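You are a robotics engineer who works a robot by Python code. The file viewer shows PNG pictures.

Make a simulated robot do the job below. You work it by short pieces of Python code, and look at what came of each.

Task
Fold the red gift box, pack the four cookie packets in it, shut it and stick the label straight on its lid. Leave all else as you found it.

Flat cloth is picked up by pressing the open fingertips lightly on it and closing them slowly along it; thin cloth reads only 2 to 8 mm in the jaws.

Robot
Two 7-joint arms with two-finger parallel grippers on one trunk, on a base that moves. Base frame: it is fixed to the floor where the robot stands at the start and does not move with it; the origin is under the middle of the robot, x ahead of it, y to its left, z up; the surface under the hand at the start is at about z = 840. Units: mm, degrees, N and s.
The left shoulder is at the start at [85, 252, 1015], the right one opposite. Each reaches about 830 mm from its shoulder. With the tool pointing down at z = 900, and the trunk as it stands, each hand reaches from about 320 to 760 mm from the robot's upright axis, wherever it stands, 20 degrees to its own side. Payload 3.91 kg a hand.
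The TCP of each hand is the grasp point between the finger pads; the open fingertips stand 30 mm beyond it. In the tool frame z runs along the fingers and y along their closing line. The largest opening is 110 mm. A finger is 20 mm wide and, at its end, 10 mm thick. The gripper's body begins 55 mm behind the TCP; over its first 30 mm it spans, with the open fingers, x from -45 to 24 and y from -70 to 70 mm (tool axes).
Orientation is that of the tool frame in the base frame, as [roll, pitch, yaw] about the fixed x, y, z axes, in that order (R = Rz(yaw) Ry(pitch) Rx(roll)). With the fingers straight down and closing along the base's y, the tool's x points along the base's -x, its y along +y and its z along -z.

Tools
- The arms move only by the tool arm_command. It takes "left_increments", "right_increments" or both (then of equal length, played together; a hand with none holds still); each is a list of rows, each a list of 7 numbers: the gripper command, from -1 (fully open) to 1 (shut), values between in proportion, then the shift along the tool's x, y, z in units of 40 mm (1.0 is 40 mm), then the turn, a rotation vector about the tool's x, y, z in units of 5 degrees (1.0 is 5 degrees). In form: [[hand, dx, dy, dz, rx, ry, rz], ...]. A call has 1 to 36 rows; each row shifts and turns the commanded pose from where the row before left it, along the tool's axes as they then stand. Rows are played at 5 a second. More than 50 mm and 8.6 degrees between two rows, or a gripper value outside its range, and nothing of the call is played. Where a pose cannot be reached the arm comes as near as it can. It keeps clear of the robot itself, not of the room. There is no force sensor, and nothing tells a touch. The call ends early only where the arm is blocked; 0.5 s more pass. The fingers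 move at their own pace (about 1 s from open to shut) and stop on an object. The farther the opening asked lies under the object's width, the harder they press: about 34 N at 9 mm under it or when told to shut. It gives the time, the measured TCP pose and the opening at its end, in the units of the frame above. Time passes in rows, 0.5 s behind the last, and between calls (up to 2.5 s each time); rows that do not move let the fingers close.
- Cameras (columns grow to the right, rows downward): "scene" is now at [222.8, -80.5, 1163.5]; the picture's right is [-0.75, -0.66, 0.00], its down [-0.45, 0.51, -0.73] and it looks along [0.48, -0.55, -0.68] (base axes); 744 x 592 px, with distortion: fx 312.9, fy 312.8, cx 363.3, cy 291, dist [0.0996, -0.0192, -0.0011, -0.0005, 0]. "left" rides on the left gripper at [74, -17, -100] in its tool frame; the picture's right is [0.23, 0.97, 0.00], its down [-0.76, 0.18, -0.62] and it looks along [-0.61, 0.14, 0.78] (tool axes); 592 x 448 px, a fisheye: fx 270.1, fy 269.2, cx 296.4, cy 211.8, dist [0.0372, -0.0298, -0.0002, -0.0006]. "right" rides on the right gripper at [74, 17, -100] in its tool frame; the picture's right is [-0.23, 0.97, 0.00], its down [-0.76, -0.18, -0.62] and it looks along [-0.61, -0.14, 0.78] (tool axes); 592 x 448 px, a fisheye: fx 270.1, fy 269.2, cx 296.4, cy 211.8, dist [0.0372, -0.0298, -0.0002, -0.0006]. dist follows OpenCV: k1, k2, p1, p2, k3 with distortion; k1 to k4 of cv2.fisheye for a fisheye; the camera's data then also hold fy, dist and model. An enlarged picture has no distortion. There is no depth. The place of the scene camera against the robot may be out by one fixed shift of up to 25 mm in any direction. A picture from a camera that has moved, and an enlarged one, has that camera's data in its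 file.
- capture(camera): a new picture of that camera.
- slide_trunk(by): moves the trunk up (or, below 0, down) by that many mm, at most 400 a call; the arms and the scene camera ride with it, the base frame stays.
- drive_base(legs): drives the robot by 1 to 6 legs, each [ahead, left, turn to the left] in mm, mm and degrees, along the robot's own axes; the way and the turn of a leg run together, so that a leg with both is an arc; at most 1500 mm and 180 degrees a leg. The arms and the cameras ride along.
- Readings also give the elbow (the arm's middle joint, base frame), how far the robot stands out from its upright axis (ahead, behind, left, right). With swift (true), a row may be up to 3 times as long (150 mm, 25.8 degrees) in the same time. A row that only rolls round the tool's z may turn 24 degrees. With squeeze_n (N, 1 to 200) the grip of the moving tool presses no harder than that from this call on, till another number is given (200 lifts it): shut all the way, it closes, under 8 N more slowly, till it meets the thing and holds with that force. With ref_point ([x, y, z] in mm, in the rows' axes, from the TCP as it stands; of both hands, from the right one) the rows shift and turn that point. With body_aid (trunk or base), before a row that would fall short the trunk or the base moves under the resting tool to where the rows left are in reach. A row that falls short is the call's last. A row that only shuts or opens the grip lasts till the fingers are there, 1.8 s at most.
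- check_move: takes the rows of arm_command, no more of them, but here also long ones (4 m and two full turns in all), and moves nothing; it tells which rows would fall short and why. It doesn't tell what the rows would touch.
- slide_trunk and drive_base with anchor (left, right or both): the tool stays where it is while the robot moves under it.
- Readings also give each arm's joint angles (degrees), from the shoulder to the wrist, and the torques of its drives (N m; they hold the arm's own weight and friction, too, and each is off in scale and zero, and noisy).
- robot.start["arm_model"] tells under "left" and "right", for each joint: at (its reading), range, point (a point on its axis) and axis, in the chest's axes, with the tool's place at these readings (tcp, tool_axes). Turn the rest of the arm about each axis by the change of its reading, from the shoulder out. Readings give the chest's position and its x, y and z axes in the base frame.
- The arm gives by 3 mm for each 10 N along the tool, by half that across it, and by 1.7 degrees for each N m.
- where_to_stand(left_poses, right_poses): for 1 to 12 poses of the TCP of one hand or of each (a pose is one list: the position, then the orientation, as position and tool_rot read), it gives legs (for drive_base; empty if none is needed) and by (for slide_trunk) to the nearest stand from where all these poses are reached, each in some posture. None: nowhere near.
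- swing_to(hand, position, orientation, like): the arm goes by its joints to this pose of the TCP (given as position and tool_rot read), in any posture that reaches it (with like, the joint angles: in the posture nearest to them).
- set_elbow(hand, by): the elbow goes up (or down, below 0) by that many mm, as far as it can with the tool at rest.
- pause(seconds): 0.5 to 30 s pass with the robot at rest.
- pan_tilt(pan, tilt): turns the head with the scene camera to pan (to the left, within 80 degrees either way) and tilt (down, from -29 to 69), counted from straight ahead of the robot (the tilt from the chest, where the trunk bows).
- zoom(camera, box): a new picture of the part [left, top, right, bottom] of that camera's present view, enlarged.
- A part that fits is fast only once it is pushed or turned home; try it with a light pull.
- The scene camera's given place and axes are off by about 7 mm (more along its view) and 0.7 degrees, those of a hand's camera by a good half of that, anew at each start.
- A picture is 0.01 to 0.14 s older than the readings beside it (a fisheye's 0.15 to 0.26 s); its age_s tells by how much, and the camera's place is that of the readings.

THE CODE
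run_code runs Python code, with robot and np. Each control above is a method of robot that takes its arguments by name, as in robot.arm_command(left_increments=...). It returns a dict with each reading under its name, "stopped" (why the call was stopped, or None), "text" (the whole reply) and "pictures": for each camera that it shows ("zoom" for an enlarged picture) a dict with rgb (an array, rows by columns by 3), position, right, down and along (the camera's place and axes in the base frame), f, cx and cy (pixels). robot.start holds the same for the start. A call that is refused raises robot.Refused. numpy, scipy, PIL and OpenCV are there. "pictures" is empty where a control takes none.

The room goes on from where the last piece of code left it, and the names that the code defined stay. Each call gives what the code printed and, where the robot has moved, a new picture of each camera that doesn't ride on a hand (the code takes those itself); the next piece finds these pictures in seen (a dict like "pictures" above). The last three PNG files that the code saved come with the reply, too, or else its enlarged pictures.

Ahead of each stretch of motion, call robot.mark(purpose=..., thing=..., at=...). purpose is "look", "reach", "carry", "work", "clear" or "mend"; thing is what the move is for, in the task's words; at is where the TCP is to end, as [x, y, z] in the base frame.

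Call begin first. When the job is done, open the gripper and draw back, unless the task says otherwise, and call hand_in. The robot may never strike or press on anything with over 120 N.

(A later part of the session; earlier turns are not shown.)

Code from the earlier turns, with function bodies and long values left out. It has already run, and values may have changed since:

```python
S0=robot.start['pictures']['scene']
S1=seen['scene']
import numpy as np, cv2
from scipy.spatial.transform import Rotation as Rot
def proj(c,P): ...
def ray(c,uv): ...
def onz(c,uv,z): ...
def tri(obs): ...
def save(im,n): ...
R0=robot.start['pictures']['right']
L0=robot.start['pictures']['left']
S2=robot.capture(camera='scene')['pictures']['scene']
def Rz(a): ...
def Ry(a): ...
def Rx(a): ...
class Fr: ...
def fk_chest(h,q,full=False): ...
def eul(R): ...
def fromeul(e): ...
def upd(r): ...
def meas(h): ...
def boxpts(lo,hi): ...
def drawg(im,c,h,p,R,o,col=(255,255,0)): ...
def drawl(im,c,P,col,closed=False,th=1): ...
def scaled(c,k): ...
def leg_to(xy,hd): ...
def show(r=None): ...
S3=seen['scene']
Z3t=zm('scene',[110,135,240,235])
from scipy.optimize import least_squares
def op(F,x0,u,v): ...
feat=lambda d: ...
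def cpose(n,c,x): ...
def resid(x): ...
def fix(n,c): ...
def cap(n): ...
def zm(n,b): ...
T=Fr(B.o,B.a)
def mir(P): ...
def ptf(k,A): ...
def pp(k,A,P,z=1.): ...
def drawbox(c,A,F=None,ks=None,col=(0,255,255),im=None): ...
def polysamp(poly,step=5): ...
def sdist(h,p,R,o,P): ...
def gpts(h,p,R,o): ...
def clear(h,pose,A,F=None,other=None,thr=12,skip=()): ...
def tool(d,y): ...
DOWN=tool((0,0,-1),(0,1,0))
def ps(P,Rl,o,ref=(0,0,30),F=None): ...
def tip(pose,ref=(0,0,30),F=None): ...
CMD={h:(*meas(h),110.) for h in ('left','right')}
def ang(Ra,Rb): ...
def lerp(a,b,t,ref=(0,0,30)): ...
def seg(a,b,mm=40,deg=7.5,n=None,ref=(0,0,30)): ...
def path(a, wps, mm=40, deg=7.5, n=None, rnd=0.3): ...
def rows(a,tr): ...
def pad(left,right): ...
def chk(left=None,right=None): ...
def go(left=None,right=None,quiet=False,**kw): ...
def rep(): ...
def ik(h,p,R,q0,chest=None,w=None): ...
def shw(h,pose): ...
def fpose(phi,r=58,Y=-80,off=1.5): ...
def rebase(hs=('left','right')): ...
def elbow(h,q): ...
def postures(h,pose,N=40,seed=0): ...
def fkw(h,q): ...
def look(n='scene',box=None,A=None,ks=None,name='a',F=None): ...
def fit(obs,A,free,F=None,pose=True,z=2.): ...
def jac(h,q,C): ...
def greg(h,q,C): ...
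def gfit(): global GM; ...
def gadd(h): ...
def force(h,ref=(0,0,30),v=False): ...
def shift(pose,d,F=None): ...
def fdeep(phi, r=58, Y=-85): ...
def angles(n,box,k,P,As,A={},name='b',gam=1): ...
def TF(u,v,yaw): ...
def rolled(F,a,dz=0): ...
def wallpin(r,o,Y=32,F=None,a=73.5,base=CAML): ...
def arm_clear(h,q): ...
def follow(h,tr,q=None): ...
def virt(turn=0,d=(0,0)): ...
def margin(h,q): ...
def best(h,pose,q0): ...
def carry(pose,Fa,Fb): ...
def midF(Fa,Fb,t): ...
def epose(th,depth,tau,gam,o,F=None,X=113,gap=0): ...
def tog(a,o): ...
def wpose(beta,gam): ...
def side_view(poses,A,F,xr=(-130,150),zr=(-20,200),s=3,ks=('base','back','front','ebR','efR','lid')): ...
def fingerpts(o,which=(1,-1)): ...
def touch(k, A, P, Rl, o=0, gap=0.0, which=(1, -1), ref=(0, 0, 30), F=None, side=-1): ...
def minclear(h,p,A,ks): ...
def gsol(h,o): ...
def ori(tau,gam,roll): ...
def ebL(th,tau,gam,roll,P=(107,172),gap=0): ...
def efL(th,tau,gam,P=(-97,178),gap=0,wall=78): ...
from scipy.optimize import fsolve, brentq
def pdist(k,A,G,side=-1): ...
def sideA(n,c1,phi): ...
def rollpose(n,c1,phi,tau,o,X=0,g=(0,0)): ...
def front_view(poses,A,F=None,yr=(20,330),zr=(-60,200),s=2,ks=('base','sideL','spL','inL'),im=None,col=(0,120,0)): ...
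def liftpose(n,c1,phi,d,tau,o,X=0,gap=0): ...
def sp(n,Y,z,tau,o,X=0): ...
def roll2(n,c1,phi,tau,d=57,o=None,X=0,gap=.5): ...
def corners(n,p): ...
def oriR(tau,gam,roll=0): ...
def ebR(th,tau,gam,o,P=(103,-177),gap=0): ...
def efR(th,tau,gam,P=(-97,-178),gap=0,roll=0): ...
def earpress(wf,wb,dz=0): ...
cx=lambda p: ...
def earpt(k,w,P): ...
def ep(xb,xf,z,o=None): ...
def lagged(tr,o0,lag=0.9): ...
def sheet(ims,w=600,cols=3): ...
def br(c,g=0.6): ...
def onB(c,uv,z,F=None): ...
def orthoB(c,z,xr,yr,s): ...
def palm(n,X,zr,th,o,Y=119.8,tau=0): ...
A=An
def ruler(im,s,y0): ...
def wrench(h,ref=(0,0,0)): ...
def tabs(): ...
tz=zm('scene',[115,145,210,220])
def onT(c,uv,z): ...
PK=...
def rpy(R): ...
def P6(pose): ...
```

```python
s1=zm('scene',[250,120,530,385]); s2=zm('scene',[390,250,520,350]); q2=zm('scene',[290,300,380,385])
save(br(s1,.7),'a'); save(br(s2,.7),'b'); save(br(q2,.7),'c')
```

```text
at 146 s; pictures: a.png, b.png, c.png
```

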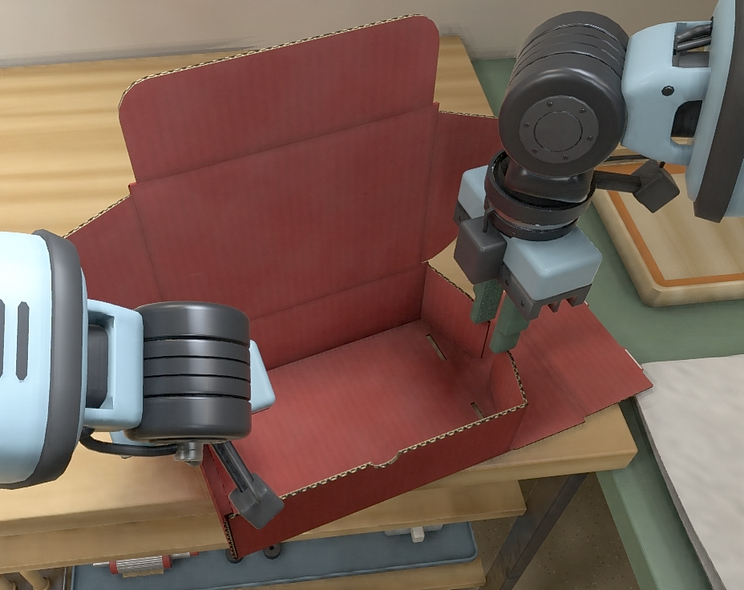

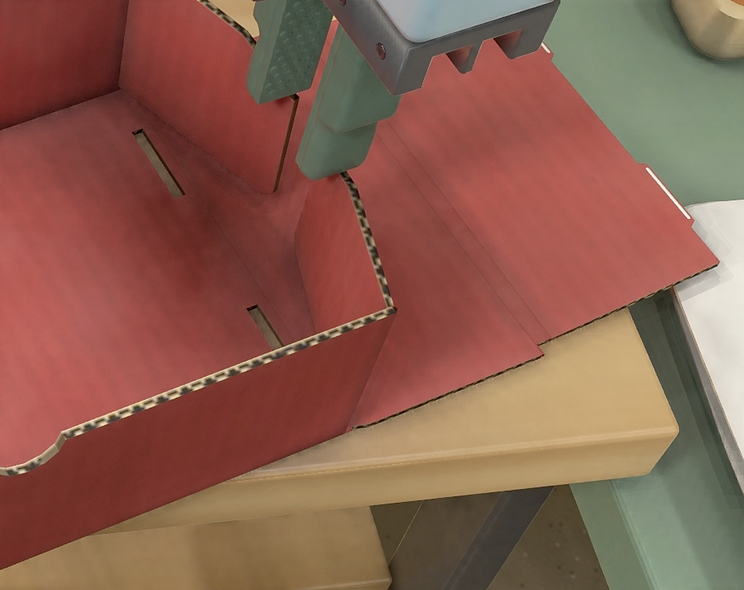

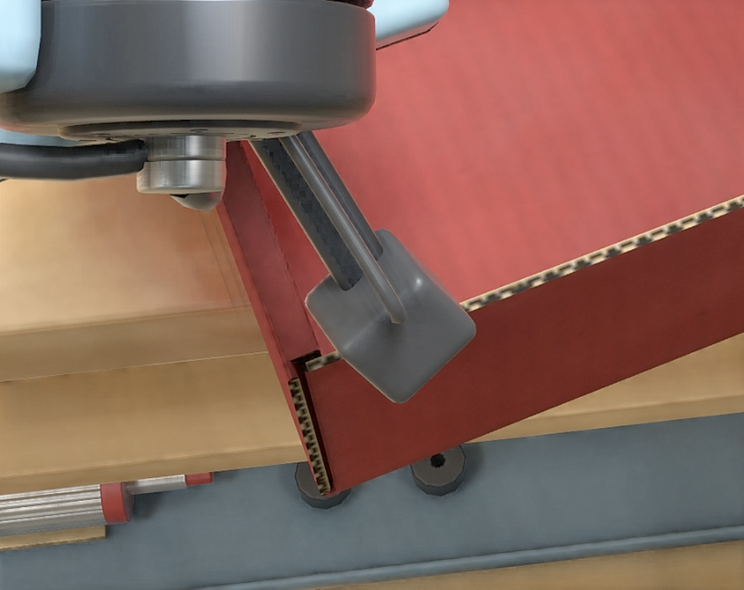

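```python
obs=[(s2,'base',(58,-114.5),[131,134]),(s2,'base',(26,-114.5),[172,198]),(s2,'base',(26,-119.5),[185,195]),(s2,'base',(-26,-114.5),[247,310]),(s2,'base',(-26,-119.5),[258,306]),
 (s2,'sideR',(-80,-196.5),[544,355]),(s2,'inR',(-73,-274),[718,264]),(s2,'front',(-152,-120),[393,310],1),(q2,'front',(-152,120),[307,368],1),(q2,'sideL',(-80,123),[325,492],1),(q2,'sideL',(-80,196.5),[294,379],1),
 (s1,'lid',(306.5,112),[129,184],1),(s1,'lid',(306.5,-112),[438,103],1),(s1,'back',(152,-120),[428,261],1),(s2,'efR',(-134,-194.5),[345,173],1),(s2,'ebR',(134,-194.5),[297,96],1),(s2,'ebR',(85,-194.5),[277,191],1)]
A.update(spL=88,inL=90)
B,A=fit(obs,A,['front','back','lid','sideL','efR','ebR'])
def Rs(n,tau,th): return Rx(-(1 if n=='L' else -1)*tau)@Ry(-th)@DOWN
def lift3(n,c1,phi,d,tau,o,X=45,th=20,gap=0,F=None,edge=8):
    s=1 if n=='L' else -1
    return touch('in'+n,sideA(n,c1,phi),(X,s*(203+d)),Rs(n,tau,th),o,gap,which=(-s,),ref=(0,-s*(o/2+edge),30),F=F)
def roll3(n,c1,phi,tau,d=54,o=None,X=45,th=20,gap=.5):
    s=1 if n=='L' else -1
    mk=lambda o: lift3(n,c1,phi,d,tau,o,X,th,edge=0)
    def f(o):
        p=mk(o); G=B.l(fingerpts(o,(s,))@p[1].T+p[0]); return (s*G[:,1]).min()-124.4-gap
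    if o is None: o=brentq(f,9,110,xtol=.1)
    return mk(o)
RA=[(8,0,0,62,50,6),(6,6,5,59,53,10),(3.5,13,10,56,56,18),(1.2,21,16,54,58,28),(0,30,22,52,60,38),(0,42,28,52,60,50),(0,55,33,52,59,62),(0,68,37,53,56,72)]
def lowT(h,pose):
    G=T.l(gpts(h,*pose)); a=G[G[:,1]>-275]; b=G[G[:,1]<=-275]
    return (round(a[:,2].min()) if len(a) else None, round(b[:,2].min()) if len(b) else None)
trA=[]
for rho,c1,phi,d,tau,o in RA:
    F=rolled(B,rho); p=lift3('R',c1,phi,d,tau,o,F=F); trA.append(p)
    print(rho,c1,phi,tip(p).round(),lowT('right',p),round(shw('right',p)),clear('right',p,sideA('R',c1,phi),F,thr=8))
RB=[(80,40,52,77),(86,41,54,77),(90,46,53,None),(90,57,46,None),(90,68,39,None),(90,79,32,None),(90,90,25,None),(90,101,19,None),(90,112,14,None),(90,123,10,None),(90,134,7,None),(90,144,4.5,None),(90,153,2.5,None),(90,161,1,None)]
trB=[]
for c1,phi,tau,o in RB:
    p=roll3('R',c1,phi,tau,o=o); trB.append(p)
    print(c1,phi,tip(p).round(),round(p[2]),round(shw('right',p)),clear('right',p,sideA('R',c1,phi),thr=8,other=CMD['left']))
```

```text
fit: T pos [-73.81 -29.13   0.  ] yaw 15.9 {'front': 90.7, 'efL': 90.0, 'efR': 66.4, 'ebR': 71.2, 'back': 85.7, 'lid': 0.8, 'tuck': 0.0, 'ebL': 90.0, 'sideL': 90.2, 'spL': 88.0, 'inL': 90.0} rms 1.02 max 5.2
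8 0 0 [  45. -271.   36.] (40, 24) 546 ['inR/tip:1', 'inR/fing:7']
6 6 5 [  45. -268.   42.] (43, 29) 555 ['inR/tip:1', 'inR/fing:7']
3.5 13 10 [  45. -262.   45.] (36, 28) 564 ['inR/tip:1', 'inR/fing:6']
1.2 21 16 [  45. -253.   49.] (28, 34) 567 ['inR/tip:1', 'inR/fing:5']
0 30 22 [  45. -240.   57.] (31, 38) 563 ['inR/tip:1', 'inR/fing:6']
0 42 28 [  45. -219.   75.] (43, 55) 544 ['inR/tip:1']
0 55 33 [  45. -193.   86.] (49, 72) 522 ['inR/tip:2']
0 68 37 [  45. -166.   92.] (51, 83) 498 ['inR/tip:2']
80 40 [  45. -136.   99.] 77 472 ['inR/tip:2']
86 41 [  45. -120.   95.] 77 470 ['inR/tip:2']
90 46 [  45. -106.   93.] 71 462 ['ebR/tip:5', 'sideR/tip:3', 'inR/tip:2']
90 57 [  45. -102.   88.] 72 449 ['ebR/tip:6', 'sideR/tip:2', 'inR/tip:2']
90 68 [ 45. -99.  82.] 72 437 ['ebR/tip:5', 'sideR/tip:3', 'inR/tip:2']
90 79 [ 45. -97.  76.] 71 426 ['ebR/tip:6', 'sideR/tip:2', 'inR/tip:2']
90 90 [ 45. -95.  69.] 68 418 ['ebR/tip:5', 'sideR/tip:3', 'inR/tip:2']
90 101 [ 45. -95.  62.] 65 412 ['ebR/tip:5', 'sideR/tip:2', 'inR/tip:2']
90 112 [ 45. -96.  54.] 62 410 ['ebR/tip:5', 'sideR/tip:2', 'inR/tip:2']
90 123 [ 45. -98.  47.] 56 410 ['ebR/tip:5', 'sideR/tip:2', 'sideR/fing:6', 'inR/tip:2']
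90 134 [  45. -101.   39.] 50 411 ['ebR/tip:5', 'sideR/tip:2', 'sideR/fing:5', 'spR/fing:7', 'inR/tip:2']
90 144 [  45. -104.   33.] 43 412 ['ebR/tip:5', 'ebR/fing:7', 'sideR/tip:2', 'sideR/fing:4', 'spR/fing:6', 'inR/tip:2']
90 153 [  45. -107.   28.] 35 413 ['ebR/tip:5', 'ebR/fing:6', 'sideR/tip:2', 'sideR/fing:3', 'spR/fing:4', 'inR/tip:2']
90 161 [  45. -111.   25.] 28 414 ['ebR/tip:5', 'ebR/fing:5', 'sideR/tip:2', 'sideR/fing:2', 'spR/fing:3', 'inR/tip:2']
at 146 s; pictures: none, as the robot has not moved
```

```python
Lg=palm('L',-14,72,29,6,121.0)
def Lroll(rho,base=None): return carry(base or Lg,B,rolled(B,rho))
trL=seg(CMD['left'],tog(Lg,17),n=3)+[tog(Lg,17)]*2+[tog(Lg,10),Lg,Lg,Lg]+[Lroll(r) for r in (1,2.5,4,5.5,7,8)]
r0=CMD['right']
r1=shift(r0,[0,11,0]); r2=shift(r1,[0,2,24])
pre=shift(trA[0],[0,-32,-5])
r3=ps([5,-190,135],Rx(18)@Ry(-6)@Rz(48)@DOWN,14); r4=ps([35,-305,105],Rs('R',42,16)@Rz(-10),8)
trR=[lerp(r0,r1,.5),r1]+path(r1,[r2,r3,r4,pre],mm=30,deg=7.5)
print(len(trL),len(trR))
rho=[0]*9+[1,2.5,4,5.5,7,8]+[8]*20
A0=sideA('R',0,0); A0.update(efR=77,ebR=74,front=86,back=85)
for i,(p,(q,e)) in enumerate(zip(trR,follow('right',trR))):
    print(i,tip(p).round(),lowT('right',p),q.round().tolist(),round(e),clear('right',p,A0,rolled(B,rho[i]),thr=12))
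r=chk(trL,trR)
```

```text
15 18
0 [   2. -134.   62.] (62, None) [92.0, 58.0, -94.0, 107.0, 80.0, -78.0, -39.0] 0 ['ebR/tip:-3', 'efR/tip:-2']
1 [   2. -128.   62.] (62, None) [92.0, 58.0, -94.0, 107.0, 80.0, -78.0, -38.0] 0 ['ebR/tip:-1', 'efR/tip:-2']
2 [   2. -130.   86.] (86, None) [94.0, 59.0, -93.0, 108.0, 83.0, -80.0, -37.0] 0 []
3 [   2. -140.   96.] (95, 210) [94.0, 62.0, -91.0, 108.0, 86.0, -79.0, -34.0] 0 []
4 [   3. -150.  104.] (103, 212) [94.0, 64.0, -90.0, 107.0, 88.0, -78.0, -31.0] 0 []
5 [   3. -161.  112.] (110, 214) [94.0, 67.0, -89.0, 107.0, 91.0, -76.0, -28.0] 0 []
6 [   4. -171.  120.] (117, 216) [94.0, 70.0, -88.0, 106.0, 94.0, -74.0, -25.0] 0 []
7 [   5. -182.  126.] (122, 216) [94.0, 72.0, -87.0, 105.0, 97.0, -72.0, -23.0] 0 []
8 [   7. -195.  129.] (123, 193) [93.0, 74.0, -86.0, 103.0, 100.0, -70.0, -22.0] 0 []
9 [  10. -210.  129.] (122, 186) [92.0, 76.0, -86.0, 100.0, 105.0, -68.0, -21.0] 0 []
10 [  14. -226.  126.] (117, 139) [90.0, 77.0, -86.0, 96.0, 110.0, -67.0, -22.0] 0 []
11 [  19. -243.  121.] (112, 124) [89.0, 77.0, -86.0, 91.0, 115.0, -66.0, -23.0] 0 []
12 [  23. -260.  117.] (115, 107) [87.0, 78.0, -86.0, 86.0, 121.0, -65.0, -25.0] 0 []
13 [  28. -276.  112.] (123, 101) [85.0, 78.0, -85.0, 81.0, 127.0, -65.0, -26.0] 0 []
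14 [  32. -292.  105.] (None, 93) [83.0, 77.0, -85.0, 76.0, 133.0, -64.0, -26.0] 0 []
15 [  37. -304.   88.] (None, 76) [80.0, 76.0, -86.0, 72.0, 139.0, -63.0, -27.0] 0 []
16 [  41. -304.   59.] (None, 48) [76.0, 74.0, -86.0, 69.0, 142.0, -59.0, -27.0] 0 []
17 [  45. -303.   31.] (None, 19) [73.0, 72.0, -87.0, 66.0, 145.0, -56.0, -28.0] 0 []
18 rows: every row is in reach
at 146 s; pictures: scene
```

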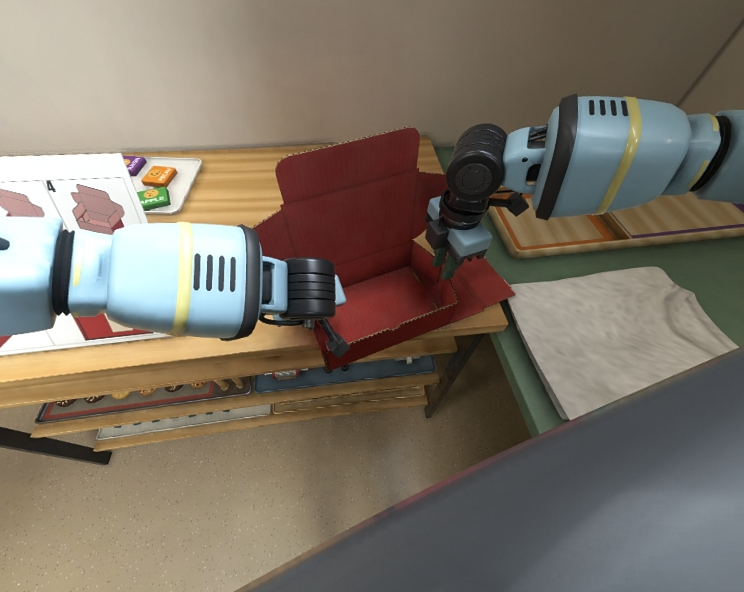

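```python
r=chk([Lg]*len(trR+trA+trB),trR+trA+trB)
print([q.round().tolist() for q,e in follow('right',trR+trA+trB)][len(trR)::3])
if 'short' not in r['text']:
    robot.mark(purpose='reach',thing='red gift box: right side panel',at=pre[0].round().tolist())
    trL=seg(CMD['left'],tog(Lg,17),n=3)+[tog(Lg,17)]*3+[tog(Lg,10),Lg,Lg,Lg]+[Lroll(r) for r in (1,2.5,4,5.5,7,8)]
    go(trL,[r0,r0]+trR)
    F8=rolled(B,8)
    s1=look('scene',[250,120,560,385],A0,['base','front','back','lid','sideL','sideR','inR','efR','ebR'],name='a',F=F8)
    c=cap('right'); save(br(c,.7),'b'); e1=zm('left',[230,0,400,300]); save(br(e1,.5),'c')
```

```text
40 rows: every row is in reach
[[74.0, 73.0, -87.0, 74.0, 142.0, -51.0, -23.0], [68.0, 70.0, -83.0, 67.0, 158.0, -60.0, -31.0], [71.0, 73.0, -83.0, 82.0, 156.0, -51.0, -22.0], [77.0, 73.0, -87.0, 97.0, 141.0, -37.0, -6.0], [89.0, 70.0, -98.0, 105.0, 108.0, -33.0, 24.0], [94.0, 64.0, -102.0, 111.0, 74.0, -45.0, 54.0], [94.0, 59.0, -105.0, 111.0, 61.0, -55.0, 63.0], [94.0, 57.0, -106.0, 111.0, 56.0, -59.0, 65.0]]
left tip [ 49.46 120.37  11.23] err [ 1.55 -2.12  1.94] rot err 0.8 open 9.1 q [102.0, 1.0, -122.0, 92.0, -128.0, 57.0, -66.0] elbow [-254.  342.  370.]
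right tip [  41.81 -302.17   29.44] err [-3.17  0.65 -1.31] rot err 0.4 open 6.0 q [72.0, 72.0, -85.0, 66.0, 145.0, -56.0, -28.0] elbow [-261. -477.  325.]
at 151 s; pictures: scene, a.png, b.png, c.png
```

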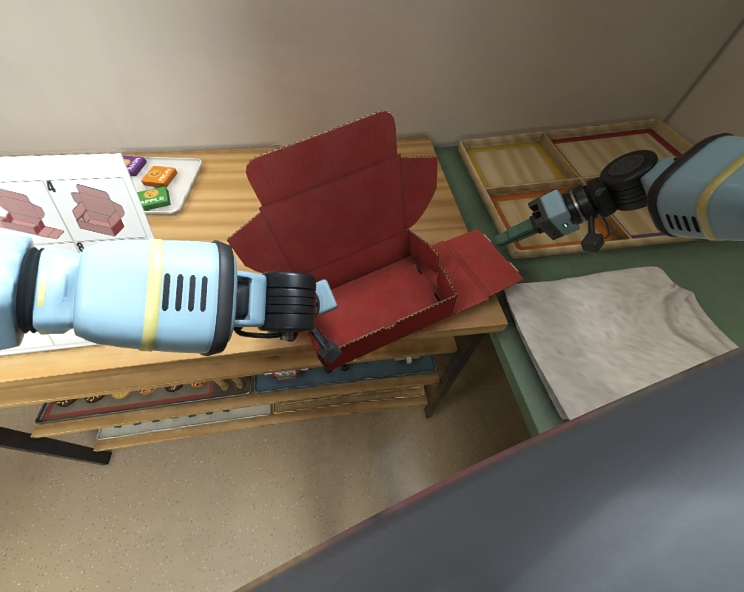

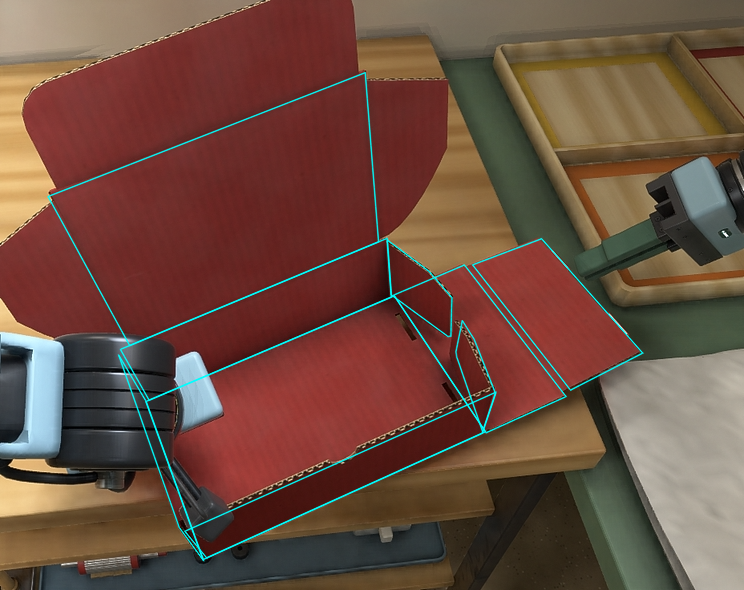

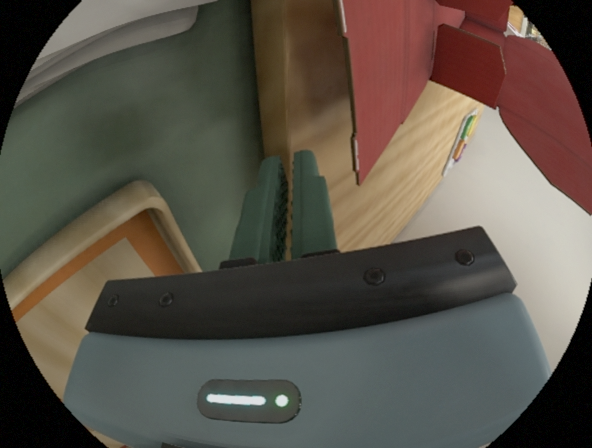

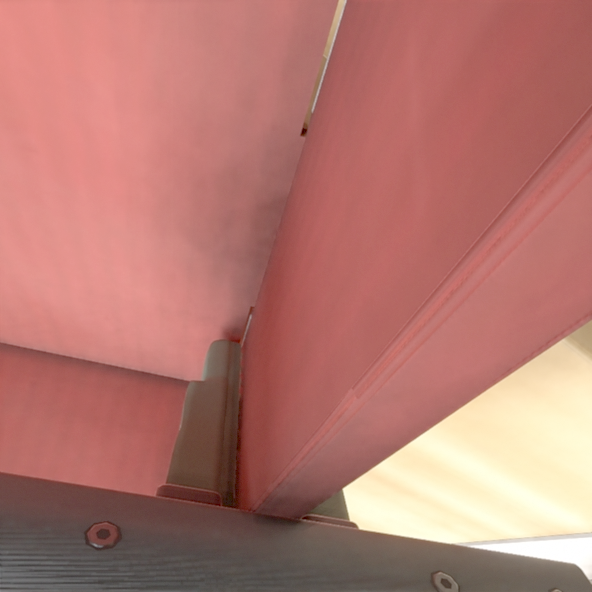

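```python
c=look('right',[300,0,560,220],A0,['base','front','back','sideR','inR','efR','ebR'],name='a',F=F8)
s2=zm('scene',[395,215,525,320]); save(br(s2,.7),'b'); save(drawbox(s2,A0,F8,['base','front','back','sideR','inR','efR','ebR']),'c')
```

```text
at 151 s; pictures: a.png, b.png, c.png
```

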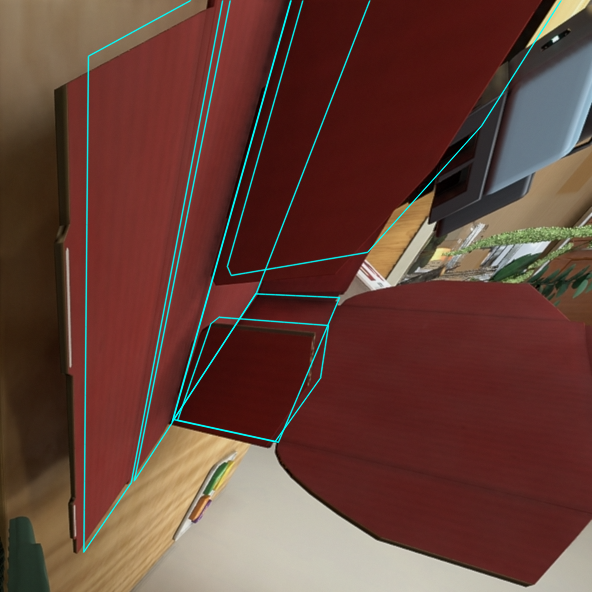

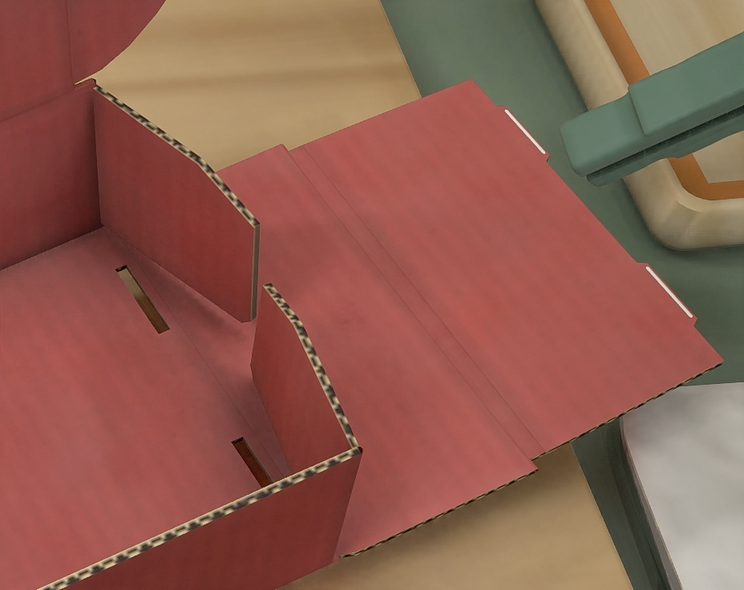

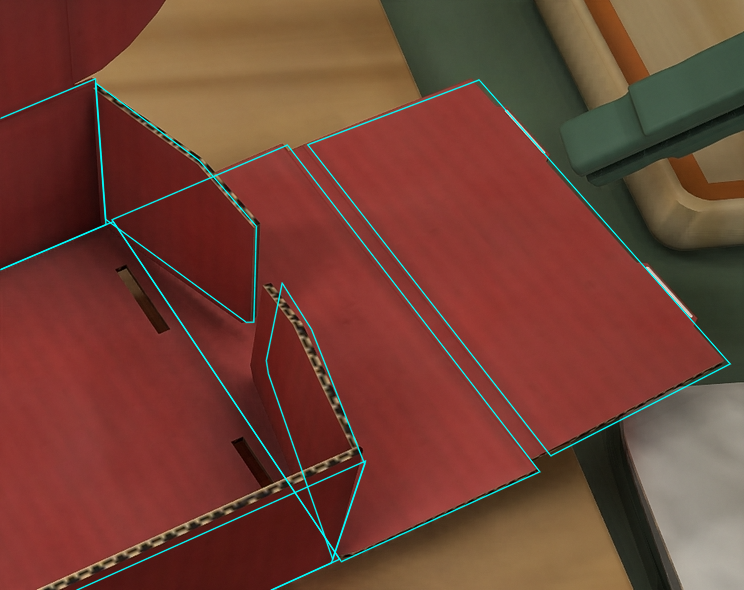

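```python
robot.mark(purpose='work',thing='red gift box: fold right side up',at=trA[5][0].round().tolist())
u0=shift(trA[0],[0,0,-5])
trR=[lerp(CMD['right'],u0,.55),u0,trA[1],trA[2],trA[3],trA[4],lerp(trA[4],trA[5],.5),trA[5]]
trR=lagged(trR,6)
trL=[Lroll(r) for r in (8,8,6,3.5,1.2,0)]+[palm('L',-14,70,29,6,121.0)]
go(trL,trR)
A1=sideA('R',42,28); A1.update(front=88,back=85,efR=84,ebR=84)
s2=zm('scene',[385,190,545,340]); save(drawbox(s2,A1,B,['base','front','back','sideR','inR','efR','ebR']),'a'); c=cap('right'); save(br(c,.7),'b'); print(force('right'))
```

```text
left tip [ 48.22 119.62  11.71] err [ 0.3  -0.94  4.57] rot err 1.1 open 9.5 q [102.0, -4.0, -123.0, 88.0, -122.0, 62.0, -71.0] elbow [-248.  317.  372.]
right tip [  42.33 -219.41   75.35] err [-2.64 -0.4   0.88] rot err 0.4 open 49.8 q [54.0, 70.0, -62.0, 75.0, 150.0, -59.0, -21.0] elbow [-274. -477.  303.]
[-1.37  0.88  4.22]
at 153 s; pictures: scene, a.png, b.png
```

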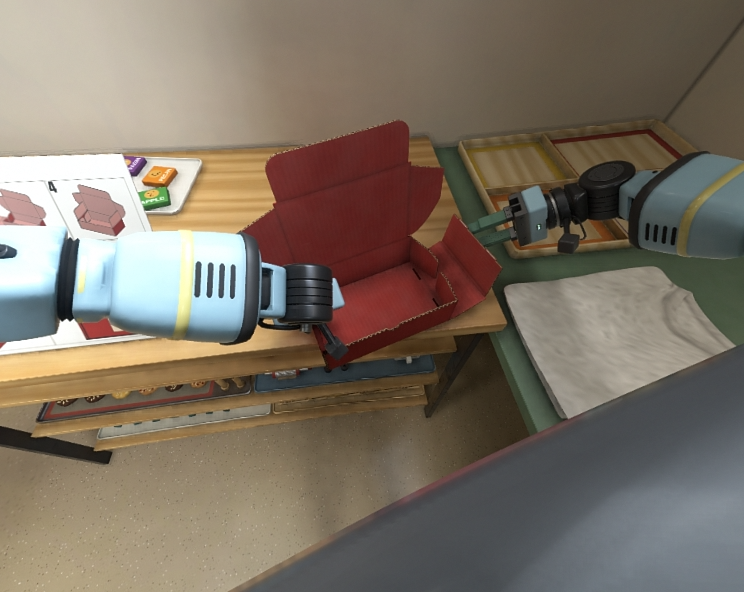

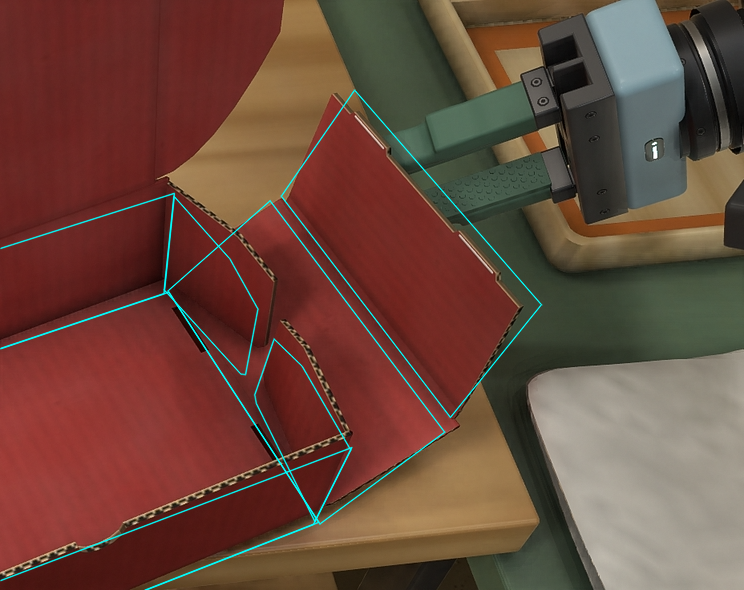

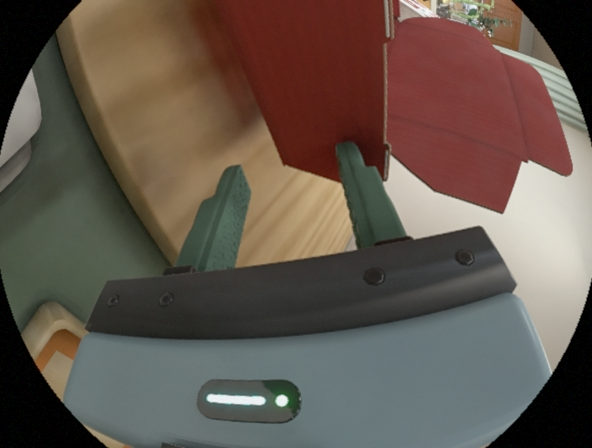

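```python
def fit3(obs,A,free,F=None,z=2.,w=0.003):
    F=F or B
    def un(x):
        a=dict(A); a.update(zip(free,x[4:])); return rolled(Fr([x[0],x[1],F.o[2]],x[2]),x[3]),a
    def f(x):
        G,a=un(x); out=[]
        for ob in obs:
            c,k,P,uv=ob[:4]; zz=ob[4] if len(ob)>4 else z
            v=G.w(pp(k,a,P,zz))[0]-c['position']; d=ray(c,uv)[0]; out+=list(v-d*(v@d))
        return np.r_[out,(x-x0)*np.r_[.5,.5,.5,w,[w]*len(free)]]
    x0=np.r_[F.o[:2],F.a,0,[A.get(k,0) for k in free]]; s=least_squares(f,x0); G,a=un(s.x)
    print('d',(s.x-x0)[:4].round(1),{k:round(float(a[k]),1) for k in free},'res',np.linalg.norm(s.fun[:3*len(obs)].reshape(-1,3),axis=1).round(1)); return G,a
s3=zm('scene',[400,205,510,325]); save(br(s3,.65),'a'); r3_=zm('right',[200,0,590,250]); save(br(r3_,.6),'b'); e1=zm('left',[230,0,400,300]); save(br(e1,.5),'c')
```

```text
at 153 s; pictures: a.png, b.png, c.png
```

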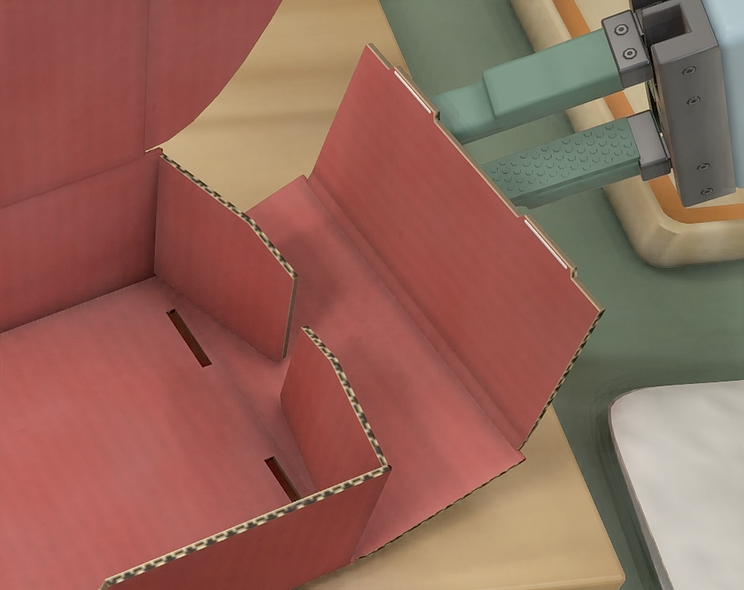

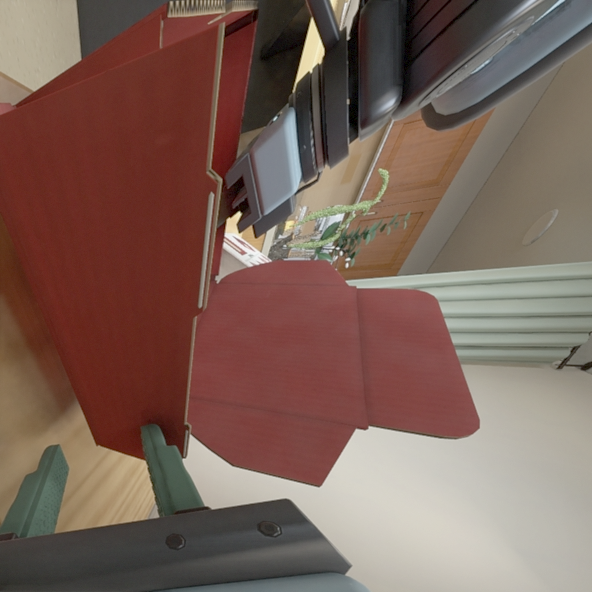

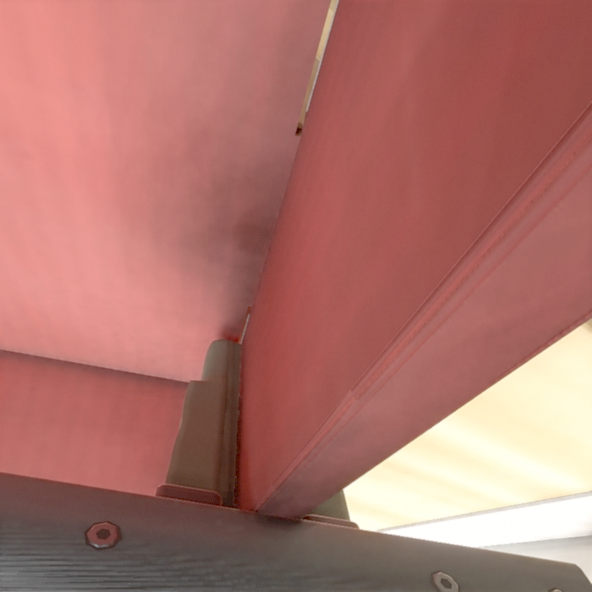

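```python
obs=[(s3,'base',(58,-114.5),[165,314]),(s3,'base',(26,-114.5),[204,367]),(s3,'base',(26,-119.5),[213,364]),(s3,'base',(-26,-114.5),[264,461]),(s3,'base',(-26,-119.5),[273,457]),
 (s3,'sideR',(-80,-196.5),[522,460]),(s3,'sideR',(80,-196.5),[304,176]),(s3,'inR',(-73,-274),[602,313]),(s3,'inR',(73,-274),[368,45]),(s3,'inR',(76.5,-203),[312,172]),(s3,'front',(-152,-120),[388,467],1),
 (s3,'back',(152,-120),[160,150],1),(s3,'efR',(-134,-194.5),[304,327],1),(s3,'ebR',(134,-194.5),[295,275],1),(s3,'ebR',(85,-194.5),[285,356],1),(s3,'base',(79,-123),[158,275]),
 (r3_,'inR',(-73,-274),[222,23],1),(r3_,'inR',(73,-274),[187,457],1),(r3_,'inR',(76.5,-203),[95,443],0)]
G1,A1=fit3(obs,A1,['front','back','sideR','spR','inR','efR','ebR'])
p,R=meas('right'); fp=G1.l(p+R@np.array([0,25+4,30])); Rp,t=ptf('inR',A1); print('finger in panel coords',Rp.T@(fp-t))
for k,P in (('ebR',(85,-194.5)),('ebR',(82,-191)),('efR',(-85,-194.5)),('efR',(-82,-191))):
    W=pp(k,A1,P,-0.35)[0]; Rp,t=ptf('sideR',A1); print(k,W.round(1),(Rp.T@(W-t)).round(1))
```

```text
d [-2.   1.4  0.9  3.1] {'front': 88.6, 'back': 84.8, 'sideR': 21.0, 'spR': 19.7, 'inR': 44.7, 'efR': 78.8, 'ebR': 72.2} res [0.3 1.2 0.5 1.  1.4 1.7 0.9 2.5 3.  2.4 0.5 1.4 0.3 0.6 0.9 1.2 1.3 5.4 5.8]
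finger in panel coords [  41.17 -254.81  -10.2 ]
ebR [   9.3 -144.    13.3] [   9.3 -147.     5. ]
ebR [  12.3 -142.9   10. ] [  12.3 -144.9    2.3]
efR [  -6.3 -135.8    8.7] [  -6.3 -137.7    3.6]
efR [  -9.7 -135.1    5.7] [  -9.7 -136.     1. ]
at 153 s; pictures: none, as the robot has not moved
```

```python
A.update(front=88.6,back=84.8,efR=79,ebR=72.5,lid=0.8)
def pinhook(tau,o,th=12,X=22,Y=-50,pen=6.5):
    return ps([X,Y,2.35-pen],Rs('L',tau,th),o,ref=(8*(th>3),o/2+7,30))
def AR(c1,phi,eb=None,ef=None):
    a={**A,'sideR':c1,'spR':phi*.4,'inR':phi*.6}
    a['ebR']=eb or (72.5 if c1<24 else 88); a['efR']=ef or (79 if c1<36 else 88); return a
Rlow=lift3('R',16,14,54,56,14)
print('Rlow',tip(Rlow),lowT('right',Rlow))
R50=lift3('R',50,33,53,59,56)
for tau,o,th,c1,phi,Rp_ in ((28,108,12,16,14,Rlow),(28,90,12,16,14,Rlow),(28,90,12,50,33,R50),(38,92,10,50,33,R50),(47,92,6,50,33,R50),(51,50,3,50,33,R50),(54,10,0,50,33,R50)):
    p=pinhook(tau,o,th,pen=0)
    print(tau,o,'hook tip',tip(p,(0,-o/2,30)).round(),'shw',round(shw('left',p)),clear('left',p,AR(c1,phi),other=Rp_,thr=9))
pd_=pinhook(54,10,0,pen=0)
for (c1,phi,tau,o),p in zip(RB,trB): print(c1,phi,clear('left',pd_,sideA('R',c1,phi),other=p,thr=9))
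print(clear('left',pd_,sideA('R',90,180),other=palm('R',-14,76,28,10),thr=9))
```

```text
Rlow [  45.   -257.08   34.4 ] (18, 25)
28 108 hook tip [  30. -151.   58.] shw 610 ['base/tip:0', 'ebR/tip:6', 'TABLE:1']
28 90 hook tip [  30. -135.   49.] shw 605 ['base/tip:0', 'ebR/tip:-4', 'ebR/fing:9', 'TABLE:1']
28 90 hook tip [  30. -135.   49.] shw 605 ['base/tip:0', 'ebR/tip:1', 'ebR/fing:2', 'TABLE:1']
38 92 hook tip [  30. -127.   64.] shw 589 ['base/tip:-0', 'ebR/tip:-1', 'TABLE:0']
47 92 hook tip [  30. -117.   75.] shw 584 ['base/tip:-1', 'ebR/tip:6', 'TABLE:0']
51 50 hook tip [ 22. -86.  47.] shw 580 ['base/tip:-1', 'TABLE:-0']
54 10 hook tip [ 22. -60.  16.] shw 588 ['base/tip:-1', 'front/cam:9', 'TABLE:-0']
80 40 ['base/tip:-1', 'front/cam:9', 'TABLE:-0']
86 41 ['base/tip:-1', 'front/cam:9', 'TABLE:-0']
90 46 ['base/tip:-1', 'front/cam:9', 'TABLE:-0']
90 57 ['base/tip:-1', 'front/cam:9', 'TABLE:-0']
90 68 ['base/tip:-1', 'front/cam:9', 'TABLE:-0', 'HAND/body:38']
90 79 ['base/tip:-1', 'front/cam:9', 'TABLE:-0', 'HAND/body:36']
90 90 ['base/tip:-1', 'front/cam:9', 'TABLE:-0', 'HAND/F-:36']
90 101 ['base/tip:-1', 'front/cam:9', 'TABLE:-0', 'HAND/F-:26']
90 112 ['base/tip:-1', 'front/cam:9', 'inR/fing:8', 'TABLE:-0', 'HAND/F-:18']
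90 123 ['base/tip:-1', 'front/cam:9', 'inR/tip:7', 'TABLE:-0', 'HAND/F-:13']
90 134 ['base/tip:-1', 'front/cam:9', 'inR/tip:3', 'TABLE:-0', 'HAND/f-:13']
90 144 ['base/tip:-1', 'front/cam:9', 'TABLE:-0', 'HAND/f-:11']
90 153 ['base/tip:-1', 'front/cam:9', 'TABLE:-0', 'HAND/f-:14']
90 161 ['base/tip:-1', 'front/cam:9', 'TABLE:-0', 'HAND/f-:21']
['base/tip:-1', 'front/cam:9', 'TABLE:-0', 'HAND/f-:34']
at 153 s; pictures: none, as the robot has not moved
```

```python
robot.mark(purpose='mend',thing='red gift box: back ear caught on the side wall',at=pinhook(24,110,12,30,-44)[0].round().tolist())
mid=lift3('R',26,26,53,58,30)
trR=lagged(path(CMD['right'],[mid,Rlow],mm=14),50)
Lc=CMD['left']; w8=palm('L',-14,88,28,30,121.0)
trL=[Lc]*(len(trR)-1)+[tog(Lc,16),tog(Lc,24)]+seg(tog(Lc,24),w8,n=3)
go(trL,trR)
e1=zm('left',[230,0,400,300]); save(br(e1,.5),'a')
s3=zm('scene',[400,215,525,335]); save(br(s3,.65),'b'); q2=zm('scene',[290,300,380,385]); save(br(q2,.7),'c')
```

```text
left tip [ 47.33 119.38  23.21] err [ 0.23 -1.63 -1.01] rot err 0.0 open 30.6 q [104.0, -4.0, -122.0, 88.0, -120.0, 63.0, -72.0] elbow [-249.  318.  382.]
right tip [  43.85 -255.17   35.76] err [-1.1   1.88  1.34] rot err 0.1 open 14.4 q [53.0, 67.0, -62.0, 64.0, 147.0, -63.0, -27.0] elbow [-263. -464.  282.]
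at 157 s; pictures: scene, a.png, b.png, c.png
```

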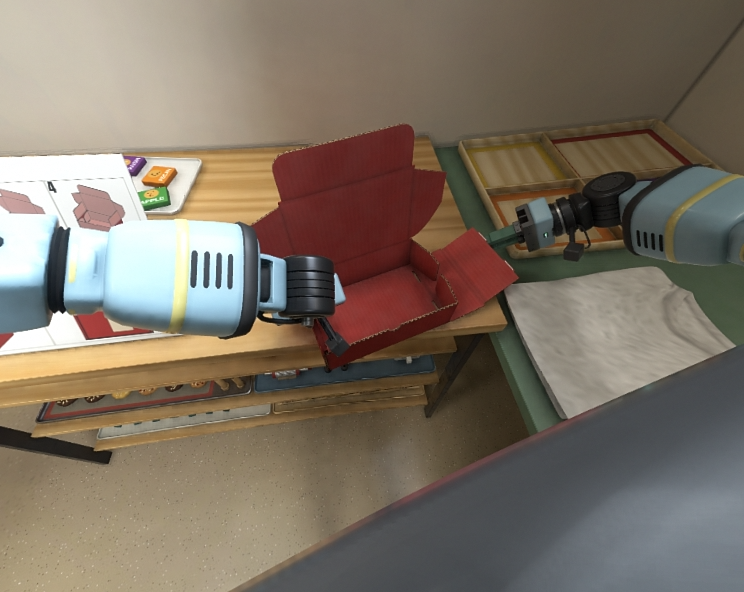

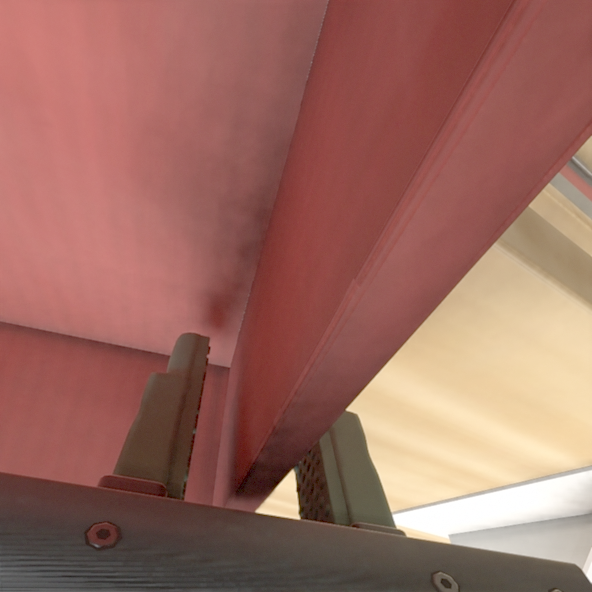

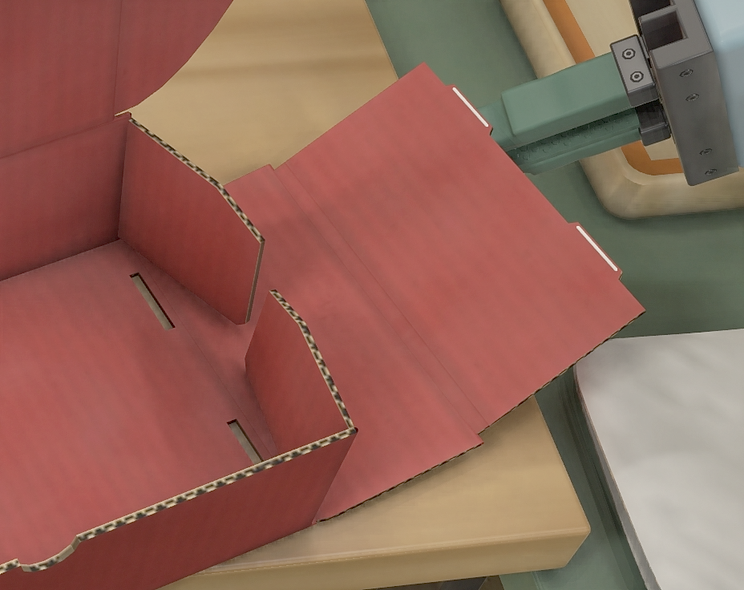

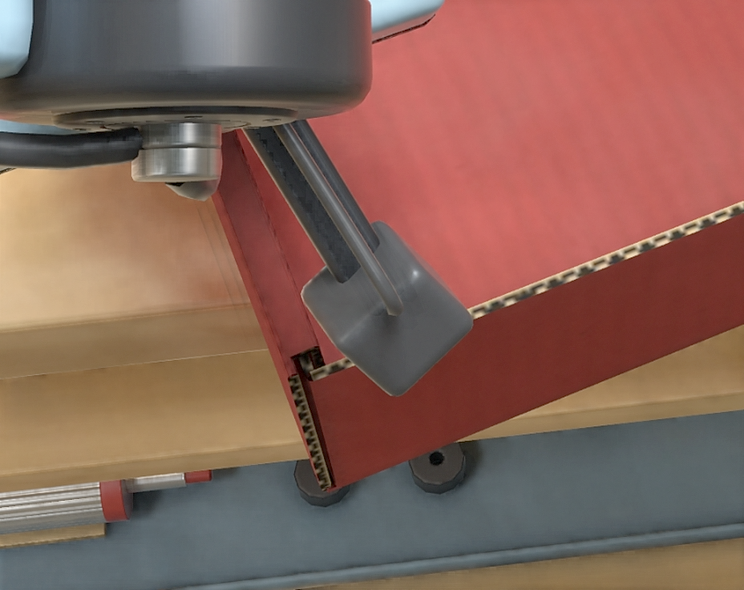

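```python
obs=[(s3,'base',(58,-114.5),[129,276]),(s3,'base',(26,-114.5),[166,329]),(s3,'base',(26,-119.5),[175,326]),(s3,'base',(-26,-114.5),[226,423]),(s3,'base',(-26,-119.5),[236,419]),
 (s3,'sideR',(-80,-196.5),[481,443]),(s3,'sideR',(80,-196.5),[270,165]),(s3,'inR',(-73,-274),[645,313]),(s3,'inR',(73,-274),[423,64]),(s3,'front',(-152,-120),[354,431],1),
 (s3,'back',(152,-120),[129,114],1),(s3,'efR',(-134,-194.5),[273,291],1),(s3,'ebR',(134,-194.5),[263,238],1),(s3,'ebR',(85,-194.5),[248,320],1),(s3,'base',(79,-123),[122,239]),
 (q2,'front',(-152,120),[311,377],1),(q2,'sideL',(-80,123),[326,488],1),(q2,'sideL',(-80,196.5),[294,375],1)]
G1,A1=fit3(obs,AR(16,14),['front','back','sideR','inR','efR','ebR','sideL'])
B,A1=fit(obs,AR(16,14),['front','back','sideR','inR','efR','ebR','sideL'])
for k in ('front','back','efR','ebR'): A[k]=A1[k]
PH=lambda tau,o,th,pen=6.5: pinhook(tau,o,th,X=30,Y=-46,pen=pen)
l0=CMD['left']; l1=shift(l0,[-14,0,78]); l2=shift(PH(24,110,13,0),[0,6,58]); l3=PH(24,110,13,-14)
l1=tog(l1,45)
trL=path(l0,[l1,l2,l3],mm=32,deg=7.5,rnd=.25)
for p in trL+[PH(24,110,13,0)]: print(tip(p).round(),round(p[2]),clear('left',p,A1,other=CMD['right'],thr=9))
r=chk(trL+[PH(24,110,13)],None)
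```

```text
d [ 1.6 -0.3  0.6  0.2] {'front': 87.5, 'back': 84.3, 'sideR': 10.8, 'inR': 19.1, 'efR': 78.8, 'ebR': 72.1, 'sideL': 89.9} res [0.  0.8 0.2 0.5 0.6 0.2 0.5 0.7 0.5 0.4 0.5 0.1 0.3 0.5 1.5 0.3 0.9 0.6]
fit: T pos [-71.72 -29.19   0.  ] yaw 16.4 {'front': 87.4, 'efL': 90.0, 'efR': 78.9, 'ebR': 72.1, 'back': 84.2, 'lid': 0.8, 'tuck': 0.0, 'ebL': 90.0, 'sideL': 89.5, 'spL': 88.0, 'inL': 90.0, 'sideR': 11.4, 'spR': 5.6, 'inR': 18.4} rms 0.33 max 0.9
[ 41. 121.  55.] 36 []
[ 35. 121.  86.] 42 []
[33. 93. 99.] 53 []
[34. 60. 98.] 63 []
[35. 28. 96.] 73 []
[36. -5. 93.] 83 []
[ 36. -38.  91.] 93 []
[ 37. -71.  88.] 102 []
[ 38. -98.  74.] 110 []
[  38. -102.   43.] 110 []
[  38. -102.   29.] 110 ['base/tip:0', 'ebR/tip:5', 'ebR/fing:7', 'TABLE:1']
11 rows: left hand would fall short: row 9, 10, 11 (row 9: the arm would meet the robot's body; short by 29.0 mm and 3.0 degrees; no clear posture reaches the last pose from here; it does with the base 0.0 mm ahead and -100.0 to the left; it does with the tool turned by [-29.0, -3.0, -6.0] degrees about the base axes; with body_aid the robot looks for a place from which the rows are in reach)
at 157 s; pictures: scene
```

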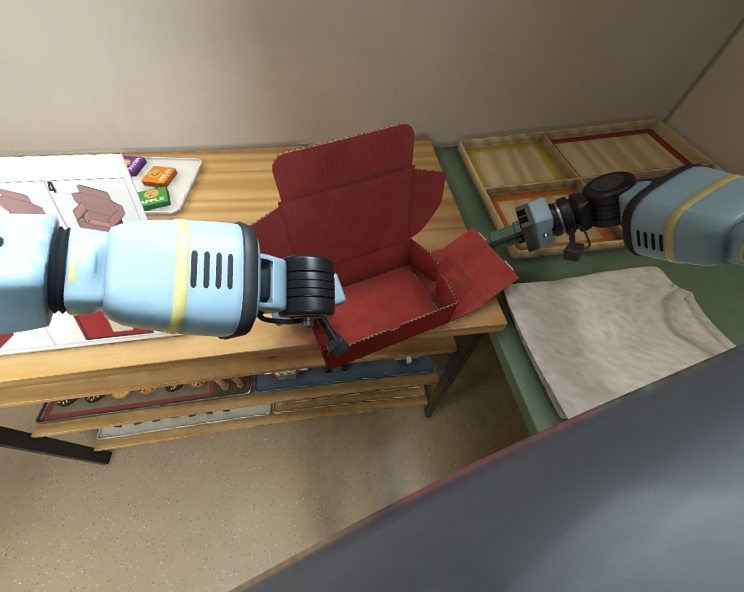

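```python
def pinhook(tau,o,th=12,X=22,Y=-50,pen=6.5,yaw=0):
    return ps([X,Y,2.35-pen],Rz(yaw)@Rs('L',tau,th),o,ref=(8*min(1,th/6),o/2+7,30))
for tau,th,X,Y,yaw in ((24,25,28,-46,0),(26,32,28,-47,0),(28,30,25,-50,0),(26,25,5,-50,12),(28,38,25,-50,0)):
    l2=shift(pinhook(tau,110,th,X,Y,0,yaw),[0,6,58]); l3=pinhook(tau,110,th,X,Y,6.5,yaw)
    tr=path(l0,[l1,l2,l3],mm=32,deg=7.5,rnd=.25)
    p=pinhook(tau,110,th,X,Y,0,yaw)
    print((tau,th,X,Y,yaw),'hook',tip(p,(8,-55,30)).round(),'shw',round(shw('left',l3)),clear('left',p,A1,other=CMD['right'],thr=9))
    r=chk(tr,None)
```

```text
(24, 25, 28, -46, 0) hook [  28. -153.   50.] shw 603 ['base/tip:0', 'ebR/tip:4', 'ebR/fing:8', 'TABLE:0']
11 rows: left hand would fall short: row 9, 10, 11 (row 9: the arm would meet the robot's body; short by 17.0 mm and 2.0 degrees; no clear posture reaches the last pose from here; it does with the base 0.0 mm ahead and -100.0 to the left; it does with the tool turned by [-14.0, -3.0, -6.0] degrees about the base axes; with body_aid the robot looks for a place from which the rows are in reach)
(26, 32, 28, -47, 0) hook [  28. -152.   54.] shw 592 ['base/tip:1', 'ebR/tip:5', 'TABLE:0']
11 rows: left hand would fall short: row 9, 10, 11 (row 9: the arm would meet the robot's body; short by 14.0 mm and 2.0 degrees; no clear posture reaches the last pose from here; it does with the base -71.0 mm ahead and -71.0 to the left; it does with the tool turned by [-13.0, -4.0, -7.0] degrees about the base axes; with body_aid the robot looks for a place from which the rows are in reach)
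(28, 30, 25, -50, 0) hook [  25. -153.   57.] shw 589 ['base/tip:1', 'ebR/tip:7', 'TABLE:0']
11 rows: left hand would fall short: row 9, 10, 11 (row 9: the arm would meet the robot's body; short by 10.0 mm and 1.0 degrees; no clear posture reaches the last pose from here; it does with the base -71.0 mm ahead and -71.0 to the left; it does with the tool turned by [-13.0, -4.0, -7.0] degrees about the base axes; with body_aid the robot looks for a place from which the rows are in reach)
(26, 25, 5, -50, 12) hook [  27. -153.   54.] shw 599 ['base/tip:1', 'ebR/tip:5', 'TABLE:0']
11 rows: left hand would fall short: row 9, 10, 11 (row 9: the arm would meet the robot's body; short by 30.0 mm and 4.0 degrees; no clear posture reaches the last pose from here; it does with the base -71.0 mm ahead and -71.0 to the left; it does with the tool turned by [-25.0, -12.0, -11.0] degrees about the base axes; with body_aid the robot looks for a place from which the rows are in reach)
(28, 38, 25, -50, 0) hook [  25. -153.   57.] shw 586 ['base/tip:1', 'ebR/tip:7', 'TABLE:-0']
11 rows: left hand would fall short: row 9, 10, 11 (row 9: the arm would meet the robot's body; short by 10.0 mm and 1.0 degrees; no clear posture reaches the last pose from here; it does with the base -71.0 mm ahead and -71.0 to the left; it does with the tool turned by [-12.0, -5.0, -8.0] degrees about the base axes; with body_aid the robot looks for a place from which the rows are in reach)
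at 157 s; pictures: scene
```

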